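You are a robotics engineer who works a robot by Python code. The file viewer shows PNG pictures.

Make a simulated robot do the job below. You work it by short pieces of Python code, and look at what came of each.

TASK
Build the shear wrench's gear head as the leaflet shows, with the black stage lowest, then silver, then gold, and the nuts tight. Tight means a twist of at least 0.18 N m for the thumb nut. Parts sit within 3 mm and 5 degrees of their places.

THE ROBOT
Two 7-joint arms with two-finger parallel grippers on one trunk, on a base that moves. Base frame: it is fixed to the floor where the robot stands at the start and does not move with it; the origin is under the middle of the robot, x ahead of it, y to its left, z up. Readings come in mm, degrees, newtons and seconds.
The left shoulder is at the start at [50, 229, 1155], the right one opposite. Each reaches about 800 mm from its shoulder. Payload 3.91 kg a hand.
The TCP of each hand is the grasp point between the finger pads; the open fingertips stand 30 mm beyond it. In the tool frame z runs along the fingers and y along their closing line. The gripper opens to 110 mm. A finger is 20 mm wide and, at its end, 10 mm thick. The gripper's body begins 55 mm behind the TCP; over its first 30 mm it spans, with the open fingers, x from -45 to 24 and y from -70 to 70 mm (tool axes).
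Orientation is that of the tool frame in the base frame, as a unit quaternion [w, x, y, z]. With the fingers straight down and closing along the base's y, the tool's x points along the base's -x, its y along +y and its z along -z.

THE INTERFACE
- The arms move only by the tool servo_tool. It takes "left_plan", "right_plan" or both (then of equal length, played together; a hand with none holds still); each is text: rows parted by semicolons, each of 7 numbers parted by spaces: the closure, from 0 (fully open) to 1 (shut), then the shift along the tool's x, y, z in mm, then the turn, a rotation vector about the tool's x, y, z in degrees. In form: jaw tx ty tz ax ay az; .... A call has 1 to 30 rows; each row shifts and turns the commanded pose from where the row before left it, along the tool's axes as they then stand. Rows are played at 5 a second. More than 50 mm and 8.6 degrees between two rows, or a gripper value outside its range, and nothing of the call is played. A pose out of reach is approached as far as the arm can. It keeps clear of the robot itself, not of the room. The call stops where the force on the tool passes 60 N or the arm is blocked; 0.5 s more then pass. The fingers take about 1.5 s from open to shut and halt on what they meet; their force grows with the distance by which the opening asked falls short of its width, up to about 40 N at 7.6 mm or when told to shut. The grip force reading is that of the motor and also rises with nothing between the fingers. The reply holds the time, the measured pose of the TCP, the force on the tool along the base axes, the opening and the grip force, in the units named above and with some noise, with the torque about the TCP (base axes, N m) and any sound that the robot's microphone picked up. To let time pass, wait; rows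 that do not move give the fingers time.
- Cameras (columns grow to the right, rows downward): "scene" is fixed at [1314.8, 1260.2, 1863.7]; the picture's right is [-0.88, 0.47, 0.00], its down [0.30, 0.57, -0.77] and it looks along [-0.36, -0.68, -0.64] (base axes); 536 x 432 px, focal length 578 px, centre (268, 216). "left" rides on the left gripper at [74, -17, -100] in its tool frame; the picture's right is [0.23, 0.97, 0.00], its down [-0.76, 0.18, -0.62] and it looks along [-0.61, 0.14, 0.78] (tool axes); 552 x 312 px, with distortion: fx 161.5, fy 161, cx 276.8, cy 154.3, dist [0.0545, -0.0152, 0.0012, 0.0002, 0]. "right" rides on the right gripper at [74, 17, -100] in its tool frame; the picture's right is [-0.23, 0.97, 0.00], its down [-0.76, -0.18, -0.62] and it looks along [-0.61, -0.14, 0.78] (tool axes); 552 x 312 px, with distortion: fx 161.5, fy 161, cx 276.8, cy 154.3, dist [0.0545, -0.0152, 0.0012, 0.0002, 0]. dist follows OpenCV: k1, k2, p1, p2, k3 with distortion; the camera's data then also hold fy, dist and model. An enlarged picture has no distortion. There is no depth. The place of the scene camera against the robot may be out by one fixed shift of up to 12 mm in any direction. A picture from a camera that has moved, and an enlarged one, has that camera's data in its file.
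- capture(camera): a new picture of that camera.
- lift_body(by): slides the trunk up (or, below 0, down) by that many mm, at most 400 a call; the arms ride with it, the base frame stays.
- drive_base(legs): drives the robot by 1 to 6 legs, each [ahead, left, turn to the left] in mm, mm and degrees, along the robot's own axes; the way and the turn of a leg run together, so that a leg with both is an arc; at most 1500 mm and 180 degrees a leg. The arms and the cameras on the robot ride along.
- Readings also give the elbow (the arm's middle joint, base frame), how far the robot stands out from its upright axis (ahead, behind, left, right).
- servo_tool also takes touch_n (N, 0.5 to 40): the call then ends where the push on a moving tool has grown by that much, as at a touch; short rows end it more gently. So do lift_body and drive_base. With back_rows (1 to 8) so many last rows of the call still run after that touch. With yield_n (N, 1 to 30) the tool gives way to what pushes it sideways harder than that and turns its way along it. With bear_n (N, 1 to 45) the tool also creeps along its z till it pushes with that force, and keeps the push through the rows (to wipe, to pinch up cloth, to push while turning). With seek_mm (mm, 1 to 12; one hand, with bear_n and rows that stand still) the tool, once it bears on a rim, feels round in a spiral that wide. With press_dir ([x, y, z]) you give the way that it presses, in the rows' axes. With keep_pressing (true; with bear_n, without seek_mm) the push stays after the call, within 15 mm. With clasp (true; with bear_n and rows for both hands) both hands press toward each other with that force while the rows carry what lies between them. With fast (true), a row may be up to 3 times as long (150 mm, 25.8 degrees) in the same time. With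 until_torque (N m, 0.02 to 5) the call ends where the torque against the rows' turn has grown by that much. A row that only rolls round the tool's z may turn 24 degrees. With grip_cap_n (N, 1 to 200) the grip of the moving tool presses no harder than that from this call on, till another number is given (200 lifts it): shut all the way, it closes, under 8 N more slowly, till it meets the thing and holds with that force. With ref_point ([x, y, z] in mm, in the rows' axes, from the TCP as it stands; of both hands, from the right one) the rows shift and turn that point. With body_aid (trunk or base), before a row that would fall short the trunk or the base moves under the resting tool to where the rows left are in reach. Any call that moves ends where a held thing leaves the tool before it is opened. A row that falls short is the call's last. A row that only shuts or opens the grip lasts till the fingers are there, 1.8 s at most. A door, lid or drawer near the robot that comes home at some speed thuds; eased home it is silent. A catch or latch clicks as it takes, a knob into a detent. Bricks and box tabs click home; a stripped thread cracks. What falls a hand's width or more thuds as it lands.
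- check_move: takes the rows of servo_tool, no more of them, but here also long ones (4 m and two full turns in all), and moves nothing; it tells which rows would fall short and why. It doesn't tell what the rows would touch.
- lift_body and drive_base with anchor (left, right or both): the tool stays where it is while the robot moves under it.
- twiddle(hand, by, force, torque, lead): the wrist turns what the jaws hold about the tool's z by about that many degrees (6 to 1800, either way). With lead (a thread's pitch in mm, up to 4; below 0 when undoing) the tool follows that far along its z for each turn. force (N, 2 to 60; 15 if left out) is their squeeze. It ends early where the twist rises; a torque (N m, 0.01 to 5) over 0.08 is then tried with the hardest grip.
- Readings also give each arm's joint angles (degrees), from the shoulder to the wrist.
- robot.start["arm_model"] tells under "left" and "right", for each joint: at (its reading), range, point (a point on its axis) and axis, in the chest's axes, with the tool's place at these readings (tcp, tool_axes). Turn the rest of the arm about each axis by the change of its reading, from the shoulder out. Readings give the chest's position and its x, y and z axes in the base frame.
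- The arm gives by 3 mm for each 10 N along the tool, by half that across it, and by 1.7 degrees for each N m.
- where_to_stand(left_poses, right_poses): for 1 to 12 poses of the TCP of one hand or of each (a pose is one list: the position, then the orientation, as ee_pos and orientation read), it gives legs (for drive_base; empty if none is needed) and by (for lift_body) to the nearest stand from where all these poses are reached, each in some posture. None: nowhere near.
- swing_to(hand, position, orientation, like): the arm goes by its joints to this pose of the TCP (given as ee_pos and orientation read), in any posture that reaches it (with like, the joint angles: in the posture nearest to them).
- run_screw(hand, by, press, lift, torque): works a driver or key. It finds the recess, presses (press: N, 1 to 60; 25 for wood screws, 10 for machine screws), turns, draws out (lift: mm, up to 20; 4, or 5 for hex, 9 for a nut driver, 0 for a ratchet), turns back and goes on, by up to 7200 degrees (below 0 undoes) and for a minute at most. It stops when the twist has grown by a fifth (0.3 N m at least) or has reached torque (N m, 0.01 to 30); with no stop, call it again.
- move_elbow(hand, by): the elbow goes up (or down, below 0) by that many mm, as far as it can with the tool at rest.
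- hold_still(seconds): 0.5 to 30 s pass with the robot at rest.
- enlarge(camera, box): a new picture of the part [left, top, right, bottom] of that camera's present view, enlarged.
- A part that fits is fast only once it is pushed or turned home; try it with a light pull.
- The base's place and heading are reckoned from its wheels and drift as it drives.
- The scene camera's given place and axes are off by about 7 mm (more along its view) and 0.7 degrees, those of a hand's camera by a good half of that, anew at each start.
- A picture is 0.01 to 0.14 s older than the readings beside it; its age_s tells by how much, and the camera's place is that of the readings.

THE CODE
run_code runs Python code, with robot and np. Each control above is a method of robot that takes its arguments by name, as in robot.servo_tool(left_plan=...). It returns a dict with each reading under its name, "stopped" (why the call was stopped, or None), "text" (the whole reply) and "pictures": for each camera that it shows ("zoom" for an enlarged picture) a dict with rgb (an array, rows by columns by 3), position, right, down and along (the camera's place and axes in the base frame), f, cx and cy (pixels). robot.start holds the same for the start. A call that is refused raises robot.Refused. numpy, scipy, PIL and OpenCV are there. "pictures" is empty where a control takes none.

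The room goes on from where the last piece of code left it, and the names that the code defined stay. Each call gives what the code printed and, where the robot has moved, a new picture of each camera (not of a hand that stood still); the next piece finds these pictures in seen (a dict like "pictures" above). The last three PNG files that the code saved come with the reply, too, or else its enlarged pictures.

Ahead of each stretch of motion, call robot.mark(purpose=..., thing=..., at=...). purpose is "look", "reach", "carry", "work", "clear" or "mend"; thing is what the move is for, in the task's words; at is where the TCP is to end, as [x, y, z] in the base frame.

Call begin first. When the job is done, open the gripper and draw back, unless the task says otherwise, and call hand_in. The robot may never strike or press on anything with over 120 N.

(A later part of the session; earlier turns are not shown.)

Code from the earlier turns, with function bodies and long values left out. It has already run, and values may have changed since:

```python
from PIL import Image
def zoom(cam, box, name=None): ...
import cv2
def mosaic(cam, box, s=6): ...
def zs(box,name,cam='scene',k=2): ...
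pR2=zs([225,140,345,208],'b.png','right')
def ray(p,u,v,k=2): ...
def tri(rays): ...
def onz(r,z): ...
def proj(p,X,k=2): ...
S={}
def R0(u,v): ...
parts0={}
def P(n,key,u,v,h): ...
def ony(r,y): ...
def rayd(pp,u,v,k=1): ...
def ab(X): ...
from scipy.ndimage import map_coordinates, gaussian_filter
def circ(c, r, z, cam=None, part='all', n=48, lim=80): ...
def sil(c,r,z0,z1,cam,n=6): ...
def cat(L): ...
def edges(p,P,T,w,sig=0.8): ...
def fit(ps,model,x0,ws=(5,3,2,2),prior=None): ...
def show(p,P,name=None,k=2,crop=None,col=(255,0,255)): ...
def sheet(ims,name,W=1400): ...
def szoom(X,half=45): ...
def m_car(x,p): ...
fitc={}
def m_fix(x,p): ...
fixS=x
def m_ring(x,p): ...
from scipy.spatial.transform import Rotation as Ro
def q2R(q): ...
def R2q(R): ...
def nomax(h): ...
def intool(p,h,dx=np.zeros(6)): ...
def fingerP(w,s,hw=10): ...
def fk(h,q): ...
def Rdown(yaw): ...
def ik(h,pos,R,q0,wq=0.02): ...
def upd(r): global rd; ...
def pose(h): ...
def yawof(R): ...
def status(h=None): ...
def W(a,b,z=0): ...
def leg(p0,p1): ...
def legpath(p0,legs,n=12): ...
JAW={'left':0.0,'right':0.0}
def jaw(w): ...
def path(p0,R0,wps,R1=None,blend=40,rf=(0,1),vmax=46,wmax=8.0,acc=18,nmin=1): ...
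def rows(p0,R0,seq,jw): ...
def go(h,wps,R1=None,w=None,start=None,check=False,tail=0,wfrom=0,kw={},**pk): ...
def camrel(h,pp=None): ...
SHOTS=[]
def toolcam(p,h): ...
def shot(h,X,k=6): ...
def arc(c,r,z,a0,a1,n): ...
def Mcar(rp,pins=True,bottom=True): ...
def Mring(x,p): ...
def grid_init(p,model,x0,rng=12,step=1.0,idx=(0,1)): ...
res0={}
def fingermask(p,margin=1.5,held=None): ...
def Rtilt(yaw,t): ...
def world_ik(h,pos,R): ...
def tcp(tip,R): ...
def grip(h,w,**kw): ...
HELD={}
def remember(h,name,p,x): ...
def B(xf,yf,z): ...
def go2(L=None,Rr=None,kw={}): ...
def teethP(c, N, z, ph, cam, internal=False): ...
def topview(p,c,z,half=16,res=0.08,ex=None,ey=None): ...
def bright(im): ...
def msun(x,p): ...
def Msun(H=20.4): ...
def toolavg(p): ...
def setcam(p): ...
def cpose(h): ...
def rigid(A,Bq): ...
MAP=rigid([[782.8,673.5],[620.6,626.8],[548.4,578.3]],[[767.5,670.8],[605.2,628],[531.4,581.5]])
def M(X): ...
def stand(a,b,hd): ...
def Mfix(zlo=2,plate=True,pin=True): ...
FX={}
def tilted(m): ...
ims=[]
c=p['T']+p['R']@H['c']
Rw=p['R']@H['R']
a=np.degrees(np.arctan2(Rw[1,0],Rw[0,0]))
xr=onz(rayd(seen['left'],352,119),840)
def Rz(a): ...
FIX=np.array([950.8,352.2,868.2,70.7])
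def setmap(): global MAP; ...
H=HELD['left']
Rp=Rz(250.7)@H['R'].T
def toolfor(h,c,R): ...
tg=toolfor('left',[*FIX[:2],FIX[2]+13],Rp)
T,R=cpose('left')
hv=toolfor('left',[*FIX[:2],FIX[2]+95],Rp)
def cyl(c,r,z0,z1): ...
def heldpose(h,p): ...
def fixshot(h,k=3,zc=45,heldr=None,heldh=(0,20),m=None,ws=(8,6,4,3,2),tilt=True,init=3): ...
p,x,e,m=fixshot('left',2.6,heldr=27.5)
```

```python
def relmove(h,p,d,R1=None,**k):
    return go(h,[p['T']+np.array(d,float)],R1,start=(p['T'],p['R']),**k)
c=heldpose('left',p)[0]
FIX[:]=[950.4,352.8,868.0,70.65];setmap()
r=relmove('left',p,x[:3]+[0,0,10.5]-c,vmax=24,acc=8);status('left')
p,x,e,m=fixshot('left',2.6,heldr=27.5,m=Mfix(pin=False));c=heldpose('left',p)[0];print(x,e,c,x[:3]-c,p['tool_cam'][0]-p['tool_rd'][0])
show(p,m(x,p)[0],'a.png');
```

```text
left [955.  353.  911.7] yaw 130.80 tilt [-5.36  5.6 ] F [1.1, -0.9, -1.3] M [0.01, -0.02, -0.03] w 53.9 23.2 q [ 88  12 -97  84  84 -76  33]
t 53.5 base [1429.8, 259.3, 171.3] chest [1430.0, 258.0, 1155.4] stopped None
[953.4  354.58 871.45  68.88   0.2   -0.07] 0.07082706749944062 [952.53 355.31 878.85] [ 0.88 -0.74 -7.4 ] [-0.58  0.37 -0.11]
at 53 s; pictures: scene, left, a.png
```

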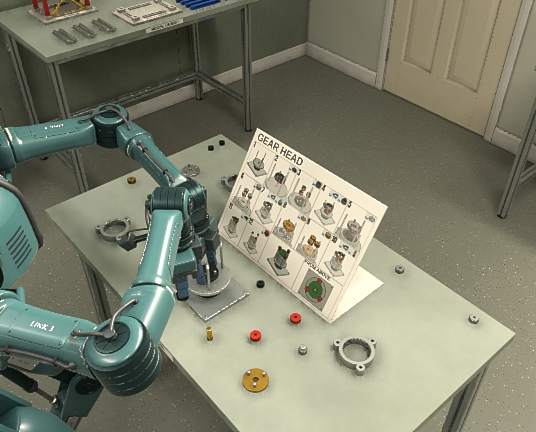

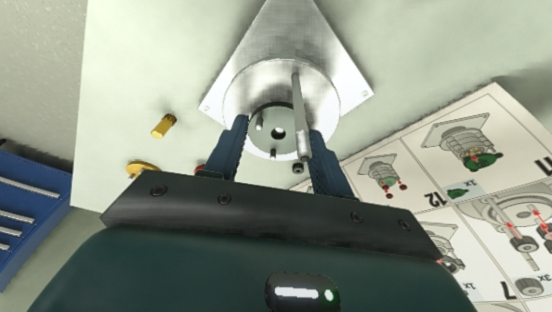

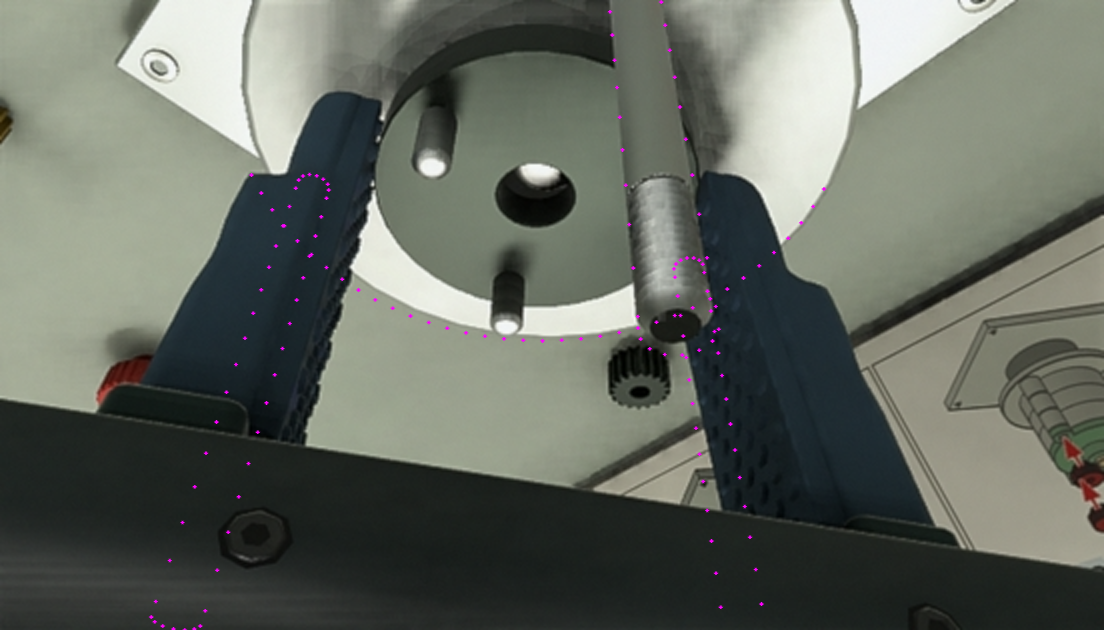

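```python
def line(a,b,n):
    a=np.array(a,float);b=np.array(b,float);return a+np.linspace(0,1,n)[:,None]*(b-a),np.tile((b-a)/np.linalg.norm(b-a),(n,1))
def occl(P,cam,cyls):
    # True where the sight line from P to cam is free of upright cylinders (cx,cy,r,z0,z1)
    ok=np.ones(len(P),bool);D=cam-P
    for cx,cy,r_,z0,z1 in cyls:
        t0=np.clip((z0-P[:,2])/D[:,2],0,1);t1=np.clip((z1-P[:,2])/D[:,2],0,1)
        q=np.array([cx,cy])-P[:,:2];t=np.clip((q*D[:,:2]).sum(1)/(D[:,:2]**2).sum(1),t0,t1)
        d=np.linalg.norm(q-D[:,:2]*t[:,None],axis=1);ok&=~((d<r_)&(t1>t0+1e-6))
    return ok
G=dict(hs=70.,zb=-41.,sc=61.5,Rp=54.5,tp=8.,sr=4.0,RS=44.1,SH=85.3)
def basegeo(x,cam,G):
    cx,cy,z,ang=x[:4];c=np.array([cx,cy,0]);Rr=Rz(ang-70.65+190.45);L=[]
    for k in range(4):
        Rk=Rr@Rz(90*k);n=Rk[:,0];a=c+Rk@[G['hs'],-G['hs']+3,0];b=c+Rk@[G['hs'],G['hs']-3,0]
        if (cam-a)[:2]@n[:2]<0: L.append(line(a+[0,0,z+G['zb']],b+[0,0,z+G['zb']],30))
        else: 
            l=line(a+[0,0,z+G['zb']],b+[0,0,z+G['zb']],30);L.append((l[0]+[0,0,0.0],l[1]))
        q=c+Rk@[G['sc'],G['sc'],0];L.append(circ(q,G['sr'],z+G['zb']+0.3,n=14))
    L.append(circ(c,G['Rp'],z-0.3,cam,'far',n=90,lim=90))
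    return L
def studs(x,G): return [(x[0]+G['RS']*np.cos(np.radians(x[3]+120*i)),x[1]+G['RS']*np.sin(np.radians(x[3]+120*i))) for i in range(3)]
def Mfix2(x0,p0,zlo=0,pin=True,extra=[],G_=None,plate=True):
    def full(x,p,G=G):
        cam=p['position'];L=basegeo(x,cam,G);z=x[2]
        if not plate: L=L[:-1]
        if pin: L+=[circ(x,5.97,z,cam,'near',n=24),circ(x,5.97,z+5.8,cam,'far',n=24)]
        for q in studs(x,G):
            L+=[sil(q,2.95,z+zlo+2,z+G['SH']-3,cam,n=16),circ(q,2.95,z+G['SH']-1.3,cam,'far',n=14)]
            if zlo==0: L.append(circ(q,2.95,z,cam,'near',n=14))
        return cat(L)
    P=full(x0,p0)[0];z=x0[2];cam=p0['position']
    ok=occl(P+[0,0,.01],cam,extra)
    low=P[:,2]<z-5;ok&=~low|occl(P,cam,[(x0[0],x0[1],57,z-9,z),(x0[0],x0[1],36,z-41,z)])
    for q in studs(x0,G): ok&=occl(P,cam,[(q[0],q[1],4.2,z,z+86)])|(np.hypot(P[:,0]-q[0],P[:,1]-q[1])<3.1)
    def m(x,p,G=G):
        P,T=full(x,p,G);return P[ok],T[ok]
    return m
views=[FX['left'][0],FX['right'][0],SHOTS[-2]]
xs=[FX['left'][1],FX['right'][1],np.array([950.13,353.18,867.86,70.62,0.07,0.11])]
ims=[];keys=['hs','zb','sc','Rp','sr','RS','SH']
for pv,xv in zip(views,xs):
    m=Mfix2(xv,pv)
    def mm(y,p): 
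        G2=dict(G);G2.update(zip(keys,y[6:]));return tilted(lambda x,p:m(x,p,G2))(y[:6],p)
    y,e=fit(pv,mm,np.r_[xv,[G[k] for k in keys]],ws=(7,5,3,2),prior=[1,1,1,1,.2,.2,5,5,5,2,2,.1,2]);print(y,e)
    ims.append(show(pv,mm(y,pv)[0],k=2))
sheet(ims[1:],'a.png',1200)
```

```text
[950.06 352.26 868.02  70.61  -0.1    0.07  69.27 -49.13  63.97  53.75   5.43  44.12  84.62] 0.21858745877262886
[951.23 352.08 869.03  70.9    0.22  -0.05  74.31 -38.64  59.8   53.82   3.75  44.19  85.05] 0.21465088094314722
[950.15 353.13 868.15  70.7    0.07   0.11  68.36 -41.21  61.1   54.11   4.34  44.15  85.23] 0.24663382972793882
at 53 s; pictures: a.png
```

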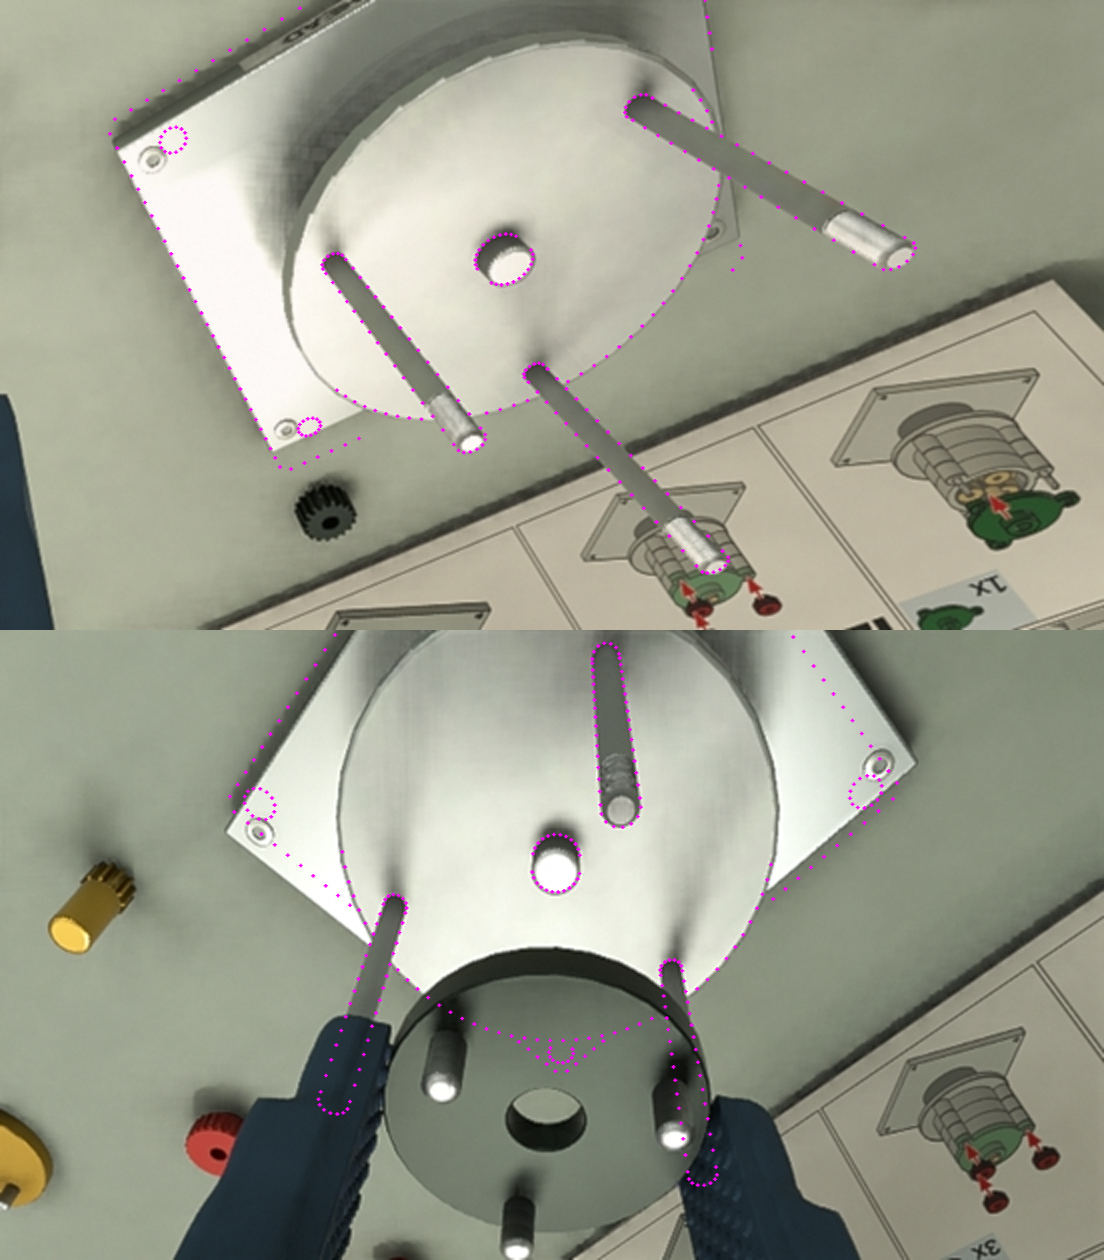

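```python
def loc(x,X): return Rz(-(x[3]+120))@(np.array(X)-x[:3])
for pv,xv,pts in [(views[1],xs[1],[(116,149),(273,451),(741,237),(152,159),(286,429),(712,230)]),(views[2],xs[2],[(226,201),(916,133),(259,202),(879,135)]),(S['G'],fixS[[0,1,3,2]],[(128,462),(972,558),(510,846),(581,205),(171,459),(925,550),(514,803)])]:
    print([loc(xv,onz(ray(pv,*q),xv[2]-40))[:2].round(1) for q in pts])
```

```text
[array([-65.3, -74.7]), array([ 64.8, -74.2]), array([65. , 75.2]), array([-56.8, -67.1]), array([ 58.1, -67.1]), array([57.5, 68. ])]
[array([-64.5, -74.3]), array([64.2, 74.4]), array([-57.3, -67.8]), array([57.4, 67.2])]
[array([-65.6,  74.1]), array([ 64.3, -75.7]), array([-64.8, -76. ]), array([64.4, 74.9]), array([-57.5,  68.4]), array([ 57.7, -66.8]), array([-57.1, -66.7])]
at 53 s; pictures: none, as the robot has not moved
```

```python
G=dict(ha=64.8,hb=74.8,zb=-40.,sc=7.4,Rp=54.,sr=3.9,RS=44.15,SH=85.1)
def basegeo(x,cam,G):
    cx,cy,z,ang=x[:4];c=np.array([cx,cy,z+G['zb']]);Rr=Rz(ang+120);L=[]
    for k in range(4):
        ha,hb=(G['ha'],G['hb']) if k%2==0 else (G['hb'],G['ha'])
        Rk=Rr@Rz(90*k);L.append(line(c+Rk@[ha,-hb+3,0],c+Rk@[ha,hb-3,0],36))
        L.append(circ(c+Rk@[ha-G['sc'],hb-G['sc'],0],G['sr'],z+G['zb']+0.3,n=14))
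    L.append(circ(c,G['Rp'],z-0.3,cam,'far',n=90,lim=90))
    return L
def Mfix2(x0,p0,zlo=0,pin=True,extra=[],plate=True):
    def full(x,p,G):
        cam=p['position'];L=basegeo(x,cam,G);z=x[2]
        if not plate: L=L[:-1]
        if pin: L+=[circ(x,5.97,z,cam,'near',n=24),circ(x,5.97,z+5.8,cam,'far',n=24)]
        for q in studs(x,G):
            L+=[sil(q,2.95,z+zlo+2,z+G['SH']-3,cam,n=16),circ(q,2.95,z+G['SH']-1.3,cam,'far',n=14)]
            if zlo==0: L.append(circ(q,2.95,z,cam,'near',n=14))
        return cat(L)
    P=full(x0,p0,G)[0];z=x0[2];cam=p0['position']
    ok=occl(P+[0,0,.01],cam,extra)
    low=P[:,2]<z-5;ok&=~low|occl(P,cam,[(x0[0],x0[1],57,z-9,z),(x0[0],x0[1],36,z-41,z)])
    for q in studs(x0,G): ok&=occl(P,cam,[(q[0],q[1],4.2,z,z+86)])|(np.hypot(P[:,0]-q[0],P[:,1]-q[1])<3.1)
    def m(x,p,G_=None):
        P,T=full(x,p,G_ or G);return P[ok],T[ok]
    return m
keys=['ha','hb','zb','sc','Rp','sr','RS','SH'];Y=[]
for pv,xv in zip(views,xs):
    m=Mfix2(xv,pv)
    def mm(y,p): 
        G2=dict(G);G2.update(zip(keys,y[6:]));return tilted(lambda x,p:m(x,p,G2))(y[:6],p)
    y,e=fit(pv,mm,np.r_[xv,[G[k] for k in keys]],ws=(3,2,2),prior=[1,1,1,1,.2,.2,1,1,1,1,1,1,.03,2]);print(y,e);Y.append(y)
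G.update(zip(keys,np.mean(Y,0)[6:]));print(G)
def fixshot(h,k=2.4,zc=10,heldr=None,heldh=(0,20),ws=(7,5,3,2),init=3,prior=[50,50,50,50,.3,.3],**mk):
    p=shot(h,FIX[:3]+[0,0,zc],k)
    hp=None
    if heldr: c=heldpose(h,p)[0];hp=cyl(c,heldr+1,c[2]+heldh[0]-1,c[2]+heldh[1]+1)
    fingermask(p,1.5,hp);m=Mfix2(FIX,p,**mk)
    x=grid_init(p,m,FIX,init,0.5) if init else FIX.copy()
    m=tilted(m);x,e=fit(p,m,[*x,0,0],ws=ws,prior=prior)
    return p,x,e,m
p,x,e,m=fixshot('left',2.2,zc=-5,heldr=27.5,pin=False);c=heldpose('left',p)[0];print(x,e,c,x[:3]-c)
im1=show(p,m(x,p)[0])
pr=shot('right',FIX[:3]+[0,0,10],4.5);mr=tilted(Mfix2(FIX,pr,pin=False));xr,e=fit(pr,mr,xs[1],ws=(3,2),prior=[50,50,50,50,.3,.3]);print('right',xr,e)
mc=tilted(Mcar(21));xc,e=fit(pr,mc,np.r_[grid_init(pr,Mcar(21),[*(c+xr[:3]-x[:3]),250.7],2,.5),0,0],ws=(3,2,2),prior=[50,50,50,50,.3,.3]);print(xc,e,xr[:3]-xc[:3])
sheet([im1,show(pr,np.vstack([mr(xr,pr)[0],mc(xc,pr)[0]]))],'a.png',1200)
```

```text
[949.98 352.38 867.93  70.59  -0.16   0.04  64.47  74.58 -40.33   7.4   53.77   4.22  44.15  84.69] 0.08936643437089731
[951.33 352.07 869.12  70.88   0.09   0.02  64.88  74.57 -40.79   7.61  53.73   4.05  44.15  85.18] 0.23015603786498487
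[950.19 353.16 868.14  70.7    0.09   0.06  64.68  74.56 -40.32   7.05  54.17   3.84  44.15  85.18] 0.24514943205746959
{'ha': np.float64(64.6771366964831), 'hb': np.float64(74.56934225832947), 'zb': np.float64(-40.480977809988), 'sc': np.float64(7.35328065574689), 'Rp': np.float64(53.889344145280866), 'sr': np.float64(4.035912503422399), 'RS': np.float64(44.15170272643282), 'SH': np.float64(85.0185240415595)}
[951.01 354.12 869.03  70.65   0.11   0.21] 0.1928588427032956 [952.53 355.31 878.85] [-1.52 -1.19 -9.82]
right [950.1  351.98 868.79  70.84  -0.01   0.02] 0.18538679366036648
[952.   354.17 878.94 251.     0.03   0.17] 0.3051092484803684 [ -1.89  -2.19 -10.15]
at 53 s; pictures: a.png
```

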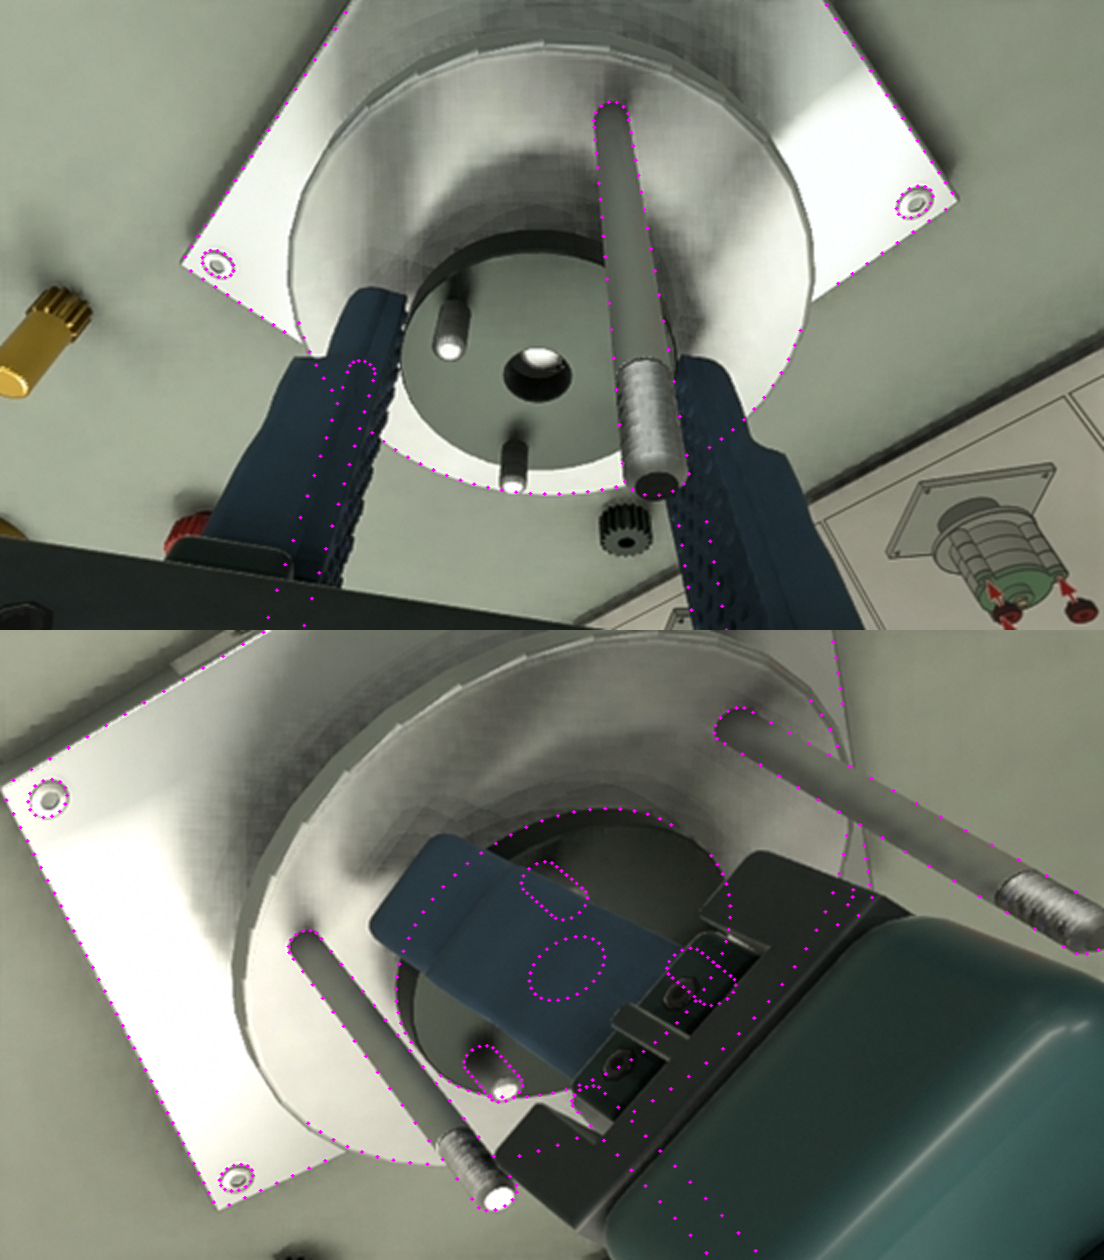

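```python
r=relmove('left',p,[-1.6,-1.3,-1.6],vmax=2,acc=2);status('left')
p,x,e,m=fixshot('left',2.2,zc=-5,heldr=27.5,pin=False);c=heldpose('left',p)[0];print(x,e,c,x[:3]-c,p['tool_cam'][0],p['tool_rd'][0])
pz=shot('left',c+[0,0,3],6)
show(pz,np.vstack([circ(x,4.77,x[2]+7)[0],circ(x,5.97,x[2]+5.8)[0],circ(c,6.4,c[2]+7)[0]]),'a.png',k=3,crop=100);
```

```text
left [951.9 351.8 909.5] yaw 130.71 tilt [-5.2   5.66] F [1.7, -0.3, 0.3] M [0.05, -0.06, 0.01] w 53.9 23.3 q [ 87  12 -97  84  84 -76  32]
t 54.2 base [1429.8, 259.3, 171.3] chest [1430.4, 258.1, 1155.4] stopped None
[949.83 354.46 868.8   70.6    0.08   0.04] 0.23906583256268263 [949.45 354.12 877.26] [ 0.38  0.34 -8.45] [951.17 352.12 910.61] [951.9 351.8 909.5]
at 54 s; pictures: scene, a.png
```

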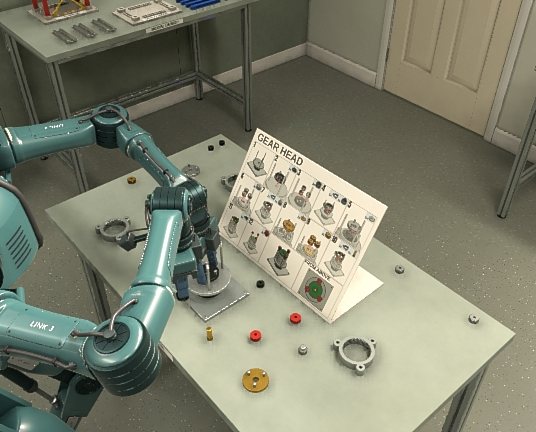

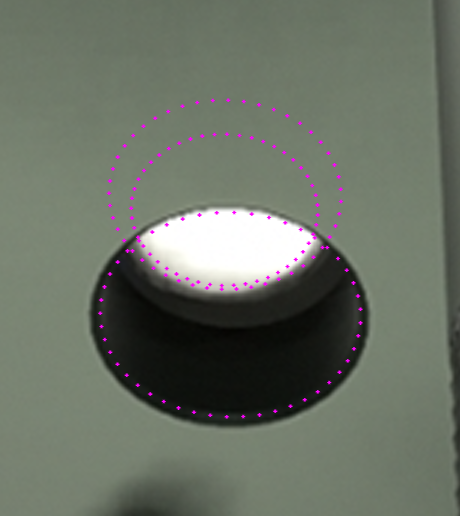

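```python
def steps(h,p,ds,w=None,turn=None,**kw):
    # ds: world shifts per row; turn: yaw per row (deg)
    T,R=p['T'],p['R'];seq=[];q=T.copy();Rq=R
    for i,d in enumerate(ds):
        q=q+np.array(d,float)
        if turn is not None: Rq=Rz(turn[i])@Rq
        seq.append((q,Rq))
    jw=[JAW[h]]*len(seq) if w is None else [jaw(v) for v in (w if isinstance(w,list) else [w]*len(seq))]
    JAW[h]=jw[-1]
    return upd(robot.servo_tool(**{h+'_plan':'; '.join(rows(T,R,seq,jw))},**kw))
r=steps('left',p,[[.35,.3,-1.2]]+[[0,0,-1.5]]*4+[[0,0,-1]]*3,touch_n=4);status('left');print(r['text'][:200])
p,x,e,m=fixshot('left',2.2,zc=-5,heldr=27.5,pin=False);c=heldpose('left',p)[0];print(x,e,c,x[:3]-c)
mc=tilted(Mcar(21));fingermask(p,1);xc,e=fit(p,mc,[*c,250.7,0,0],ws=(3,2,2),prior=[50,50,50,50,2,2]);print(xc,e,x[:3]-xc[:3])
show(p,None,'a.png');
```

```text
left [951.4 351.3 908.2] yaw 130.72 tilt [-5.11  5.86] F [2.7, 1.1, -1.9] M [0.0, -0.07, 0.01] w 53.9 24.0 q [ 87  12 -97  84  84 -76  32]
t 55.3 base [1429.8, 259.3, 171.3] chest [1430.1, 258.1, 1155.3] stopped stopped in row 3 (left hand): the force on the tool changed by as much as was asked; the commanded pose now lies on the row's line, as far along as the tool got
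clock: 55.3
left_ee_pos: [951.4, 351.3, 908.2]
left_orientation: [-0.028, 0.907, -0.416, -0.062]
left_contact_force: [2.7, 1.1, -1.9]
left_moment: [0.0, -0.07, 0.01]
left_gripper_width: 53.9
left_fing
[950.69 354.38 868.28  70.6    0.15  -0.07] 0.23634206401112884 [950.71 353.78 875.99] [-0.02  0.6  -7.71]
[950.45 354.06 875.62 250.62   0.58   0.48] 0.28306724601256184 [ 0.24  0.32 -7.34]
at 55 s; pictures: scene, a.png
```

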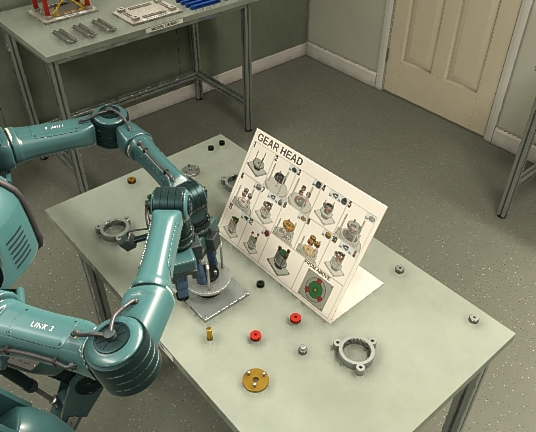

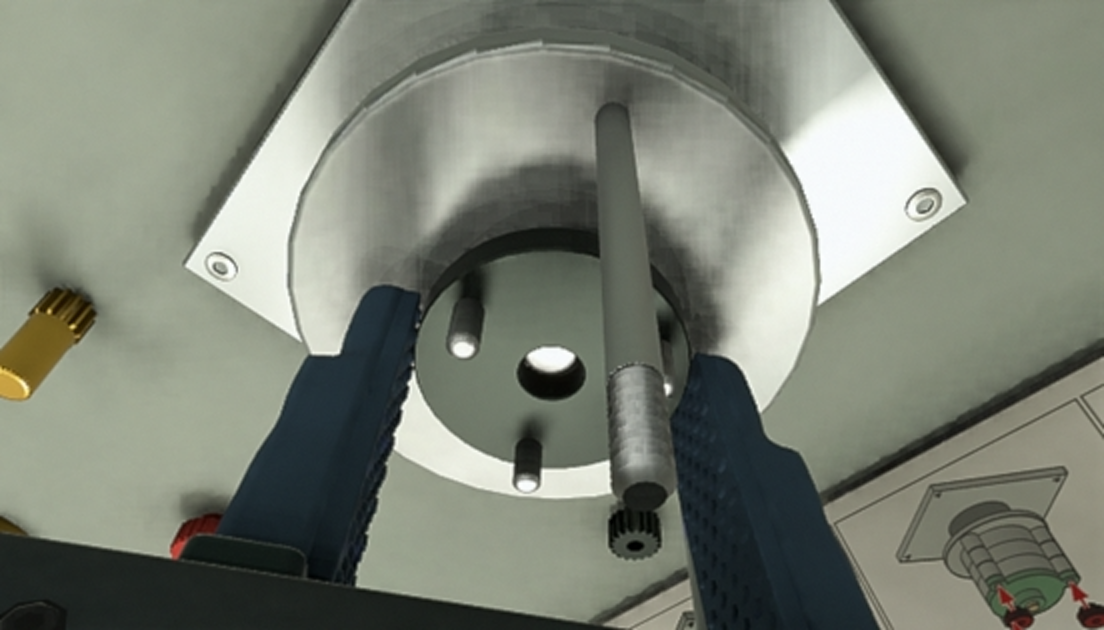

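```python
r=steps('left',p,[[.6,.4,-0.6]]+[[0,0,-1.5]]*4+[[0,0,-1]]*3,touch_n=6);status('left')
p,x,e,m=fixshot('left',2.2,zc=-5,heldr=27.5,pin=False);c=heldpose('left',p)[0];print(x,e,c,x[:3]-c)
mc=tilted(Mcar(21));fingermask(p,1);xc,e=fit(p,mc,[*c,250.7,0,0],ws=(3,2,2),prior=[50,50,50,50,2,2]);print(xc,e,x[:3]-xc[:3])
show(p,None,'a.png');
```

```text
left [951.5 351.1 902.3] yaw 130.72 tilt [-5.21  5.91] F [0.6, 0.4, 0.0] M [0.09, -0.02, 0.0] w 53.9 23.7 q [ 86  12 -97  84  83 -75  32]
t 57.8 base [1429.8, 259.3, 171.3] chest [1430.2, 258.0, 1155.3] stopped stopped in row 8 (left hand): the force on the tool changed by as much as was asked; the commanded pose now lies on the row's line, as far along as the tool got
[950.04 353.83 868.43  70.59   0.02  -0.06] 0.26218237118788973 [950.4  353.   869.89] [-0.36  0.83 -1.46]
[950.07 353.22 869.31 250.65   0.62   0.93] 0.25808324316413767 [-0.03  0.61 -0.89]
at 58 s; pictures: scene, left, a.png
```

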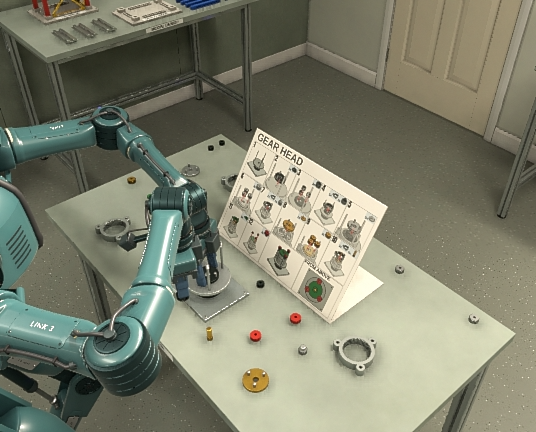

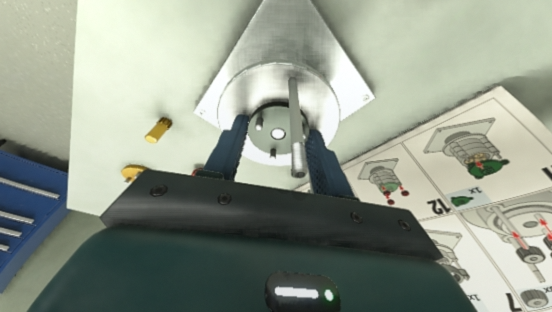

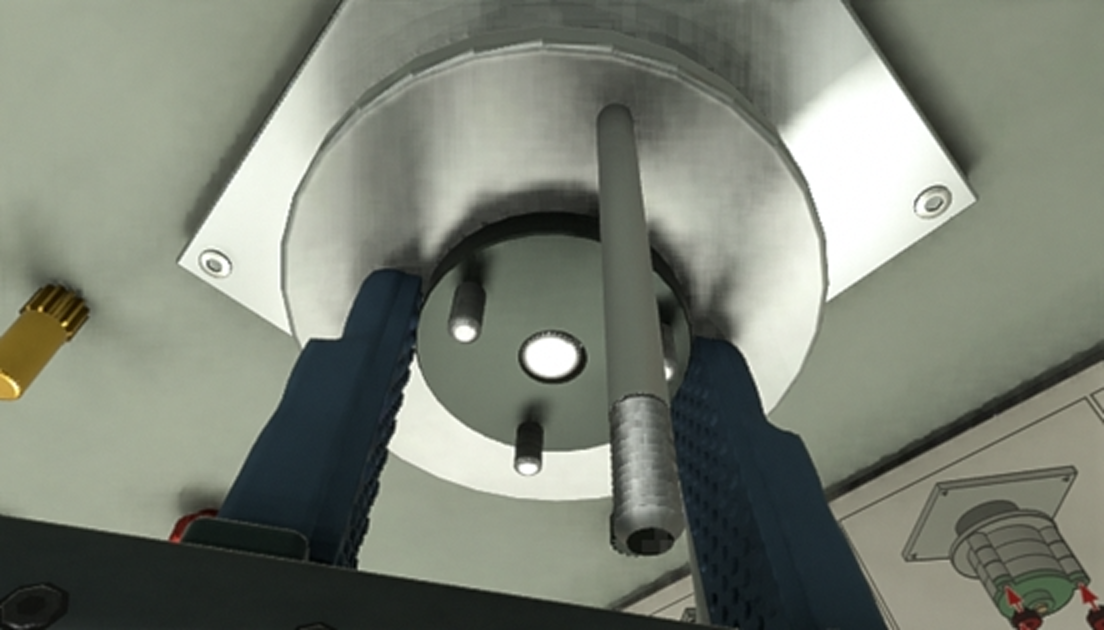

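```python
ZTo=819.8
robot.mark(purpose='clear',thing='black carrier',at=list(map(float,p['T']+[0,0,100])))
r=grip('left',63)
T,R=cpose('left')
bp3=M([869.5,391,ZTo]);print(bp3)
r=go('left',[T+[0,0,100]],start=(T,R),vmax=30,acc=10)
p,x,e,m=fixshot('left',2.6,zc=20,pin=False,extra=[(FIX[0],FIX[1],28,FIX[2],FIX[2]+7)]);print(x,e)
mc=Mcar(21);xc,e=fit(p,mc,[*x[:3],250.7],ws=(3,2,2));print(xc,e,xc[:3]-x[:3])
show(p,mc(xc,p)[0],'a.png');status('left')
```

```text
[833.16 399.75 819.8 ]
[950.25 354.04 868.5   70.6    0.11   0.03] 0.19266297048928832
[950.32 353.3  870.35 250.61] 0.25409980765252466 [ 0.07 -0.74  1.84]
left [ 951.6  350.3 1003.2] yaw 130.72 tilt [-5.21  5.91] F [-0.2, 0.4, 0.6] M [-0.01, 0.03, 0.02] w 63.0 0.0 q [ 95  13 -90  85  90 -85  32]
t 59.9 base [1429.8, 259.3, 171.3] chest [1430.2, 258.5, 1157.7] stopped None
at 60 s; pictures: scene, left, a.png
```

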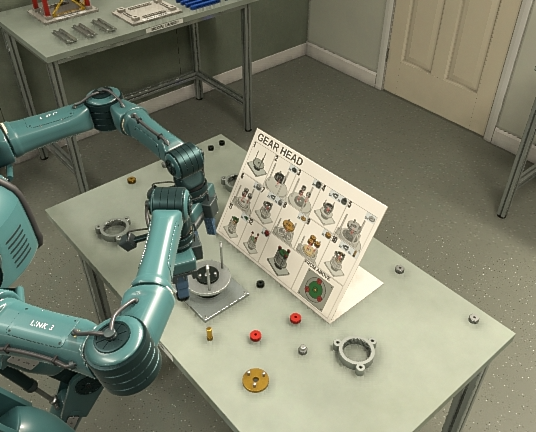

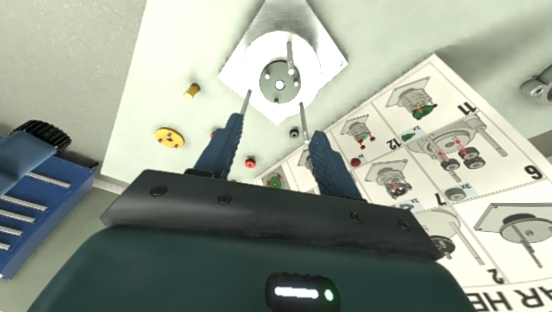

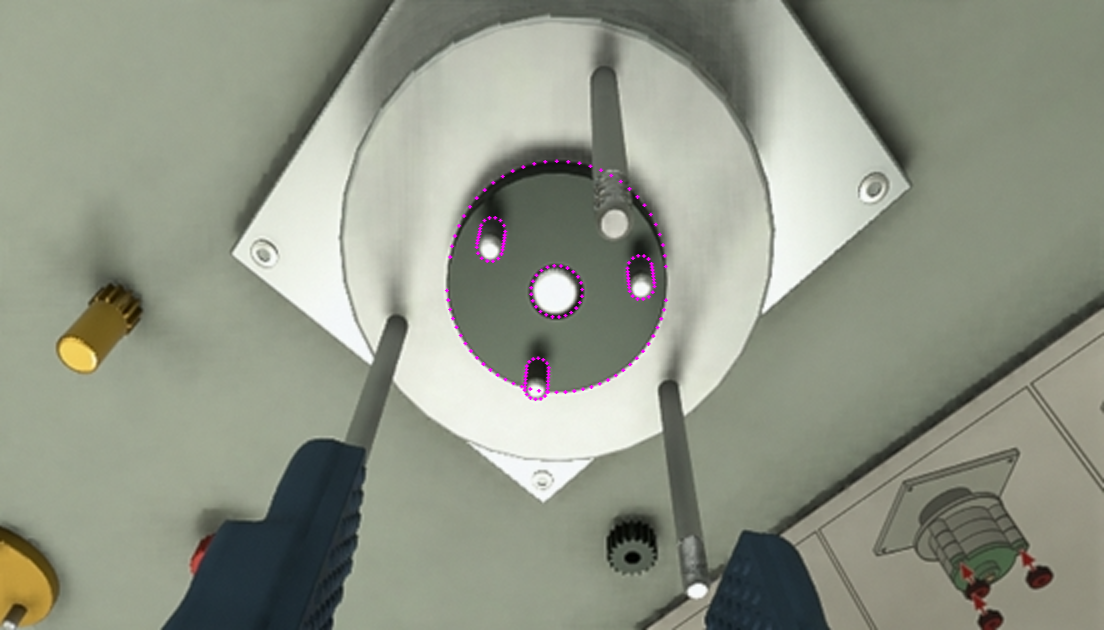

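```python
print('bp3',onz(ray(p,632,557),ZTo+12))
def mcal(y,p):
    cx,cy,ang,R_,rp,rh,hh=y;z=x[2];c=(cx,cy);cam=p['position']
    L=[circ(c,R_,z+6.7,cam,'far',n=72,lim=88),circ(c,R_,z+0.3,cam,'near',n=60)]
    for i in range(3):
        a=np.radians(ang+120*i);q=(cx+rp*np.cos(a),cy+rp*np.sin(a));L+=[circ(q,rh,z+hh,cam,'near',n=20)]
    return cat(L)
y,e=fit(p,mcal,[*x[:2],250.6,27.5,21,2,19],ws=(2,2));print(y,e,y[:2]-x[:2])
pr_,xr_=res0['left','ring2'];setcam(pr_);xr_,e=fit(pr_,Mring,xr_);print(xr_)
Rr=Rz(xr_[3]);im=topview(pr_,xr_,xr_[2]+20.5,half=56,res=0.08,ex=Rr[:,0],ey=Rr[:,1])
def phase(p,c,z,r_,N,sel=None,ref=None):
    t=np.linspace(0,2*np.pi,N*24,endpoint=False)
    def samp(rr):
        uv=proj(p,np.stack([c[0]+rr*np.cos(t),c[1]+rr*np.sin(t),0*t+z],1),1)-0.5
        return np.stack([map_coordinates(p['rgb'][...,k].astype(float),[uv[:,1],uv[:,0]],order=1) for k in range(3)],1)
    d=-np.linalg.norm(samp(r_)-gaussian_filter(samp(ref),(12,0),mode='wrap'),axis=1)
    d=d-gaussian_filter(d,14,mode='wrap');wg=np.ones_like(t) if sel is None else sel(t)
    f=(d*wg*np.exp(1j*N*t)).sum();return np.degrees(np.angle(f))/N,abs(f)/np.abs(d*wg).sum()
for r_ in (30.2,30.6,31): 
    ph,qq=phase(pr_,xr_,xr_[2]+20.5,r_,60,ref=34);print(r_,(ph-xr_[3]+3)%6-3,qq)
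im=im.copy();cv2.line(im,(700,700),(1400,700),(255,0,0),1)
Image.fromarray(im[250:1150,250:]).save('a.png')
```

```text
bp3 [834.57 400.96 831.8 ]
[949.73 353.83 250.67  27.63  21.18   1.98  17.72] 0.16746186650067563 [-0.52 -0.2 ]
[767.44 671.01 818.06 -55.99]
30.2 1.9753154518125413 0.7092521512762646
30.6 1.9990666593710031 0.7416255945613567
31 2.0118626353154596 0.747675653064443
at 60 s; pictures: a.png
```

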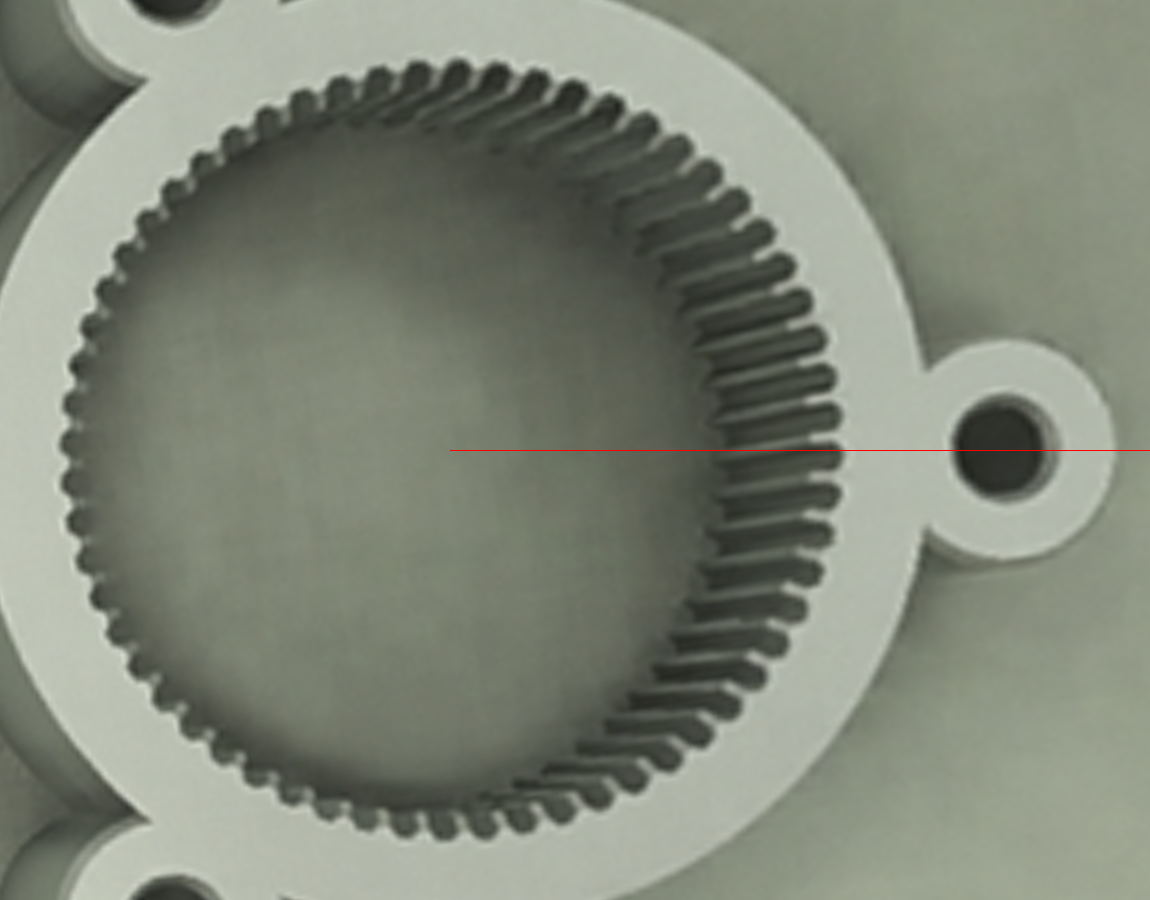

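```python
sca=44/44.15
for k in G: G[k]*=sca
FIX[:]=[950.3,353.6,869.2,70.62];setmap();ZTo=820.2
def Mring(x,p):
    cx,cy,z,ang=x[:4];c=(cx,cy);L=[]
    for i in range(3):
        a=ang+120*i;q=(cx+44*np.cos(np.radians(a)),cy+44*np.sin(np.radians(a)))
        L+=[arc(c,38,z+20.4,a+15,a+105,16),arc(q,9.1,z+20.1,a-110,a+110,14),circ(q,3.8,z+20.1,n=14)]
    return cat(L)
def spectrum(p,c,z,r_=30.6,ref=34):
    return [(N,round(phase(p,c,z,r_,N,ref=ref)[1],2)) for N in (54,57,58,59,60,61,62,63,66)]
ims=[]
for n,X in [('ring1',[1124.3,34.4,823,-31.4]),('ring2',[782.8,673.55,823,-54.9])]:
    ps=szoom(np.array(X[:3])+[0,0,10]);xx,e=fit(ps,m_ring,[X[0],X[1],X[3],38.2,20.4,44.3,9.4,3.5]);print(n,xx,e)
    ph,qq=phase(ps,xx,823+xx[4],30.7,60,ref=34);print((ph-xx[2]+3)%6-3,qq,spectrum(ps,xx,823+xx[4]));ims.append(ps['rgb'])
ps=S['B'];xx=fitc['ringB'];ph,qq=phase(ps,xx,823+xx[4],30.7,60,ref=34);print('ring1 early',(ph-xx[2]+3)%6-3,qq,spectrum(ps,xx,823+xx[4]))
X=np.array([onz(ray(pR2,*q),843.5) for q in [(702,236),(847,309),(679,368)]]);c=X.mean(0);v=X[0]-c
x3,e=fit(pR2,Mring,[c[0],c[1],823,np.degrees(np.arctan2(v[1],v[0]))]);print('ring3',x3,e)
ph,qq=phase(pR2,x3,x3[2]+20.4,30.6,60,ref=34);print((ph-x3[3]+3)%6-3,qq,spectrum(pR2,x3,x3[2]+20.4));ring3S=x3
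sheet(ims,'a.png')
```

```text
ring1 [1124.3    34.2   -31.42   38.36   20.34   44.36    9.56    3.45] 0.24899414533557196
1.884651402417262 0.5097193672946699 [(54, np.float64(0.03)), (57, np.float64(0.14)), (58, np.float64(0.19)), (59, np.float64(0.01)), (60, np.float64(0.47)), (61, np.float64(0.18)), (62, np.float64(0.23)), (63, np.float64(0.1)), (66, np.float64(0.02))]
ring2 [782.78 673.59 -54.96  38.26  20.44  44.28   9.47   3.57] 0.2545298961601621
1.9430865666569659 0.6678236045670527 [(54, np.float64(0.01)), (57, np.float64(0.05)), (58, np.float64(0.02)), (59, np.float64(0.11)), (60, np.float64(0.66)), (61, np.float64(0.23)), (62, np.float64(0.09)), (63, np.float64(0.05)), (66, np.float64(0.02))]
ring1 early 1.8865079943802243 0.4543934252489788 [(54, np.float64(0.05)), (57, np.float64(0.15)), (58, np.float64(0.19)), (59, np.float64(0.07)), (60, np.float64(0.42)), (61, np.float64(0.06)), (62, np.float64(0.27)), (63, np.float64(0.1)), (66, np.float64(0.07))]
ring3 [ 734.84    6.47  828.05 -165.3 ] 0.2459370572579157
1.9137386635142661 0.7599520221175897 [(54, np.float64(0.02)), (57, np.float64(0.07)), (58, np.float64(0.09)), (59, np.float64(0.13)), (60, np.float64(0.76)), (61, np.float64(0.13)), (62, np.float64(0.17)), (63, np.float64(0.07)), (66, np.float64(0.01))]
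at 60 s; pictures: a.png
```

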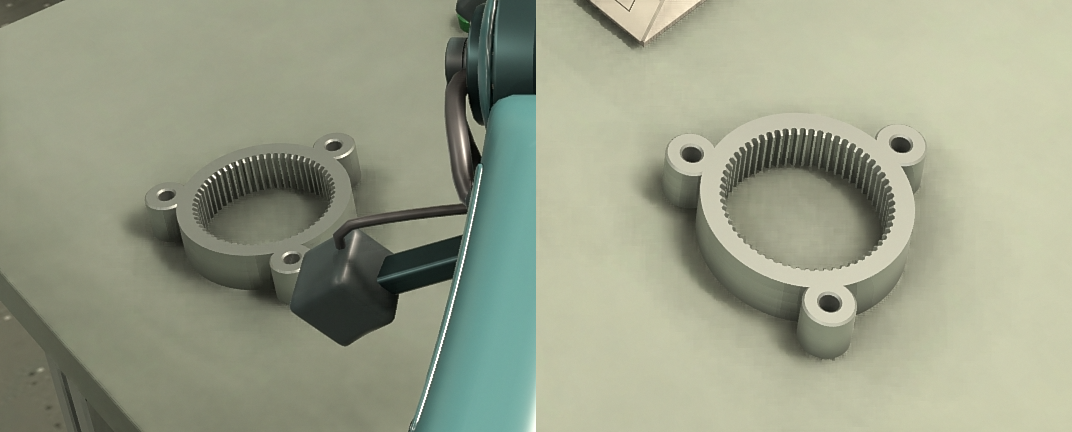

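```python
def handboxes(h,w):
    w=w/2;s0=-1 if h=='left' else 1;Bx=[]
    for s in(-1,1):
        for (x0,x1),(y0,y1),zz,n in [((-10,10),(w,w+10),(2,30),'tip'),((-10,10),(w,w+14.5),(-43,2),'finger'),((-13,13),(w-1,w+16),(-55,-43),'mount')]:
            Bx.append((n,(x0,x1),tuple(sorted((s*y0,s*y1))),zz))
    Bx+=[('body',(-26,26),(-54,54),(-105,-55)),('bump',(-45,-22),(-18,18),(-100,-55)),('cam',(60,104),(s0*19-18,s0*19+18),(-130,-86))]
    return Bx
def clear(h,T,R,w,cyls):
    out=[]
    for name,cx,cy,r_,z0,z1 in cyls:
        P=np.vstack([circ((cx,cy),r_,z,n=36)[0] for z in np.linspace(z0,z1,max(2,int((z1-z0)/3)))]+[circ((cx,cy),r_/2,z1,n=12)[0]]);Q=(P-T)@R
        for n,*bx in handboxes(h,w):
            lo,hi=np.array(bx).T;d=np.linalg.norm(np.maximum(np.maximum(lo-Q,Q-hi),0),axis=1).min();out.append((round(float(d),1),n,name))
    return sorted(out)[:3]
def studcyl(): return [('stud%d'%i,q[0],q[1],3,FIX[2],FIX[2]+85) for i,q in enumerate(studs(FIX,G))]
bp3=np.array([834.2,400.8,ZTo])
for yw in (170,180,190): print(yw,clear('left',bp3+[0,0,33],Rdown(yw),34,studcyl()))
T,R=cpose('left')
robot.mark(purpose='reach',thing='black planet gear',at=list(map(float,bp3+[0,0,33])))
r=go('left',[bp3+[0,0,183],bp3+[0,0,48]],Rdown(185),start=(T,R),w=34,rf=(0,0.6),blend=45,vmax=40,acc=12);status('left')
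p=fingermask(shot('left',bp3+[0,0,8],6),0.5);show(dict(p,rgb=bright(p['rgb'])),None,'a.png');
```

```text
170 [(22.7, 'cam', 'stud0'), (39.8, 'cam', 'stud1'), (52.3, 'body', 'stud1')]
180 [(24.5, 'cam', 'stud0'), (43.9, 'body', 'stud1'), (53.3, 'cam', 'stud1')]
190 [(34.7, 'cam', 'stud0'), (35.4, 'body', 'stud1'), (56.8, 'mount', 'stud1')]
left [843.4 394.8 988.3] yaw 176.22 tilt [-1.13  0.38] F [0.5, -0.5, -0.1] M [0.05, -0.03, -0.01] w 34.1 0.2 q [ 92 -21 -90  12  91 -91  38]
t 62.0 base [1429.8, 259.3, 171.3] chest [1430.9, 258.7, 1154.1] stopped None
at 62 s; pictures: scene, left, a.png
```

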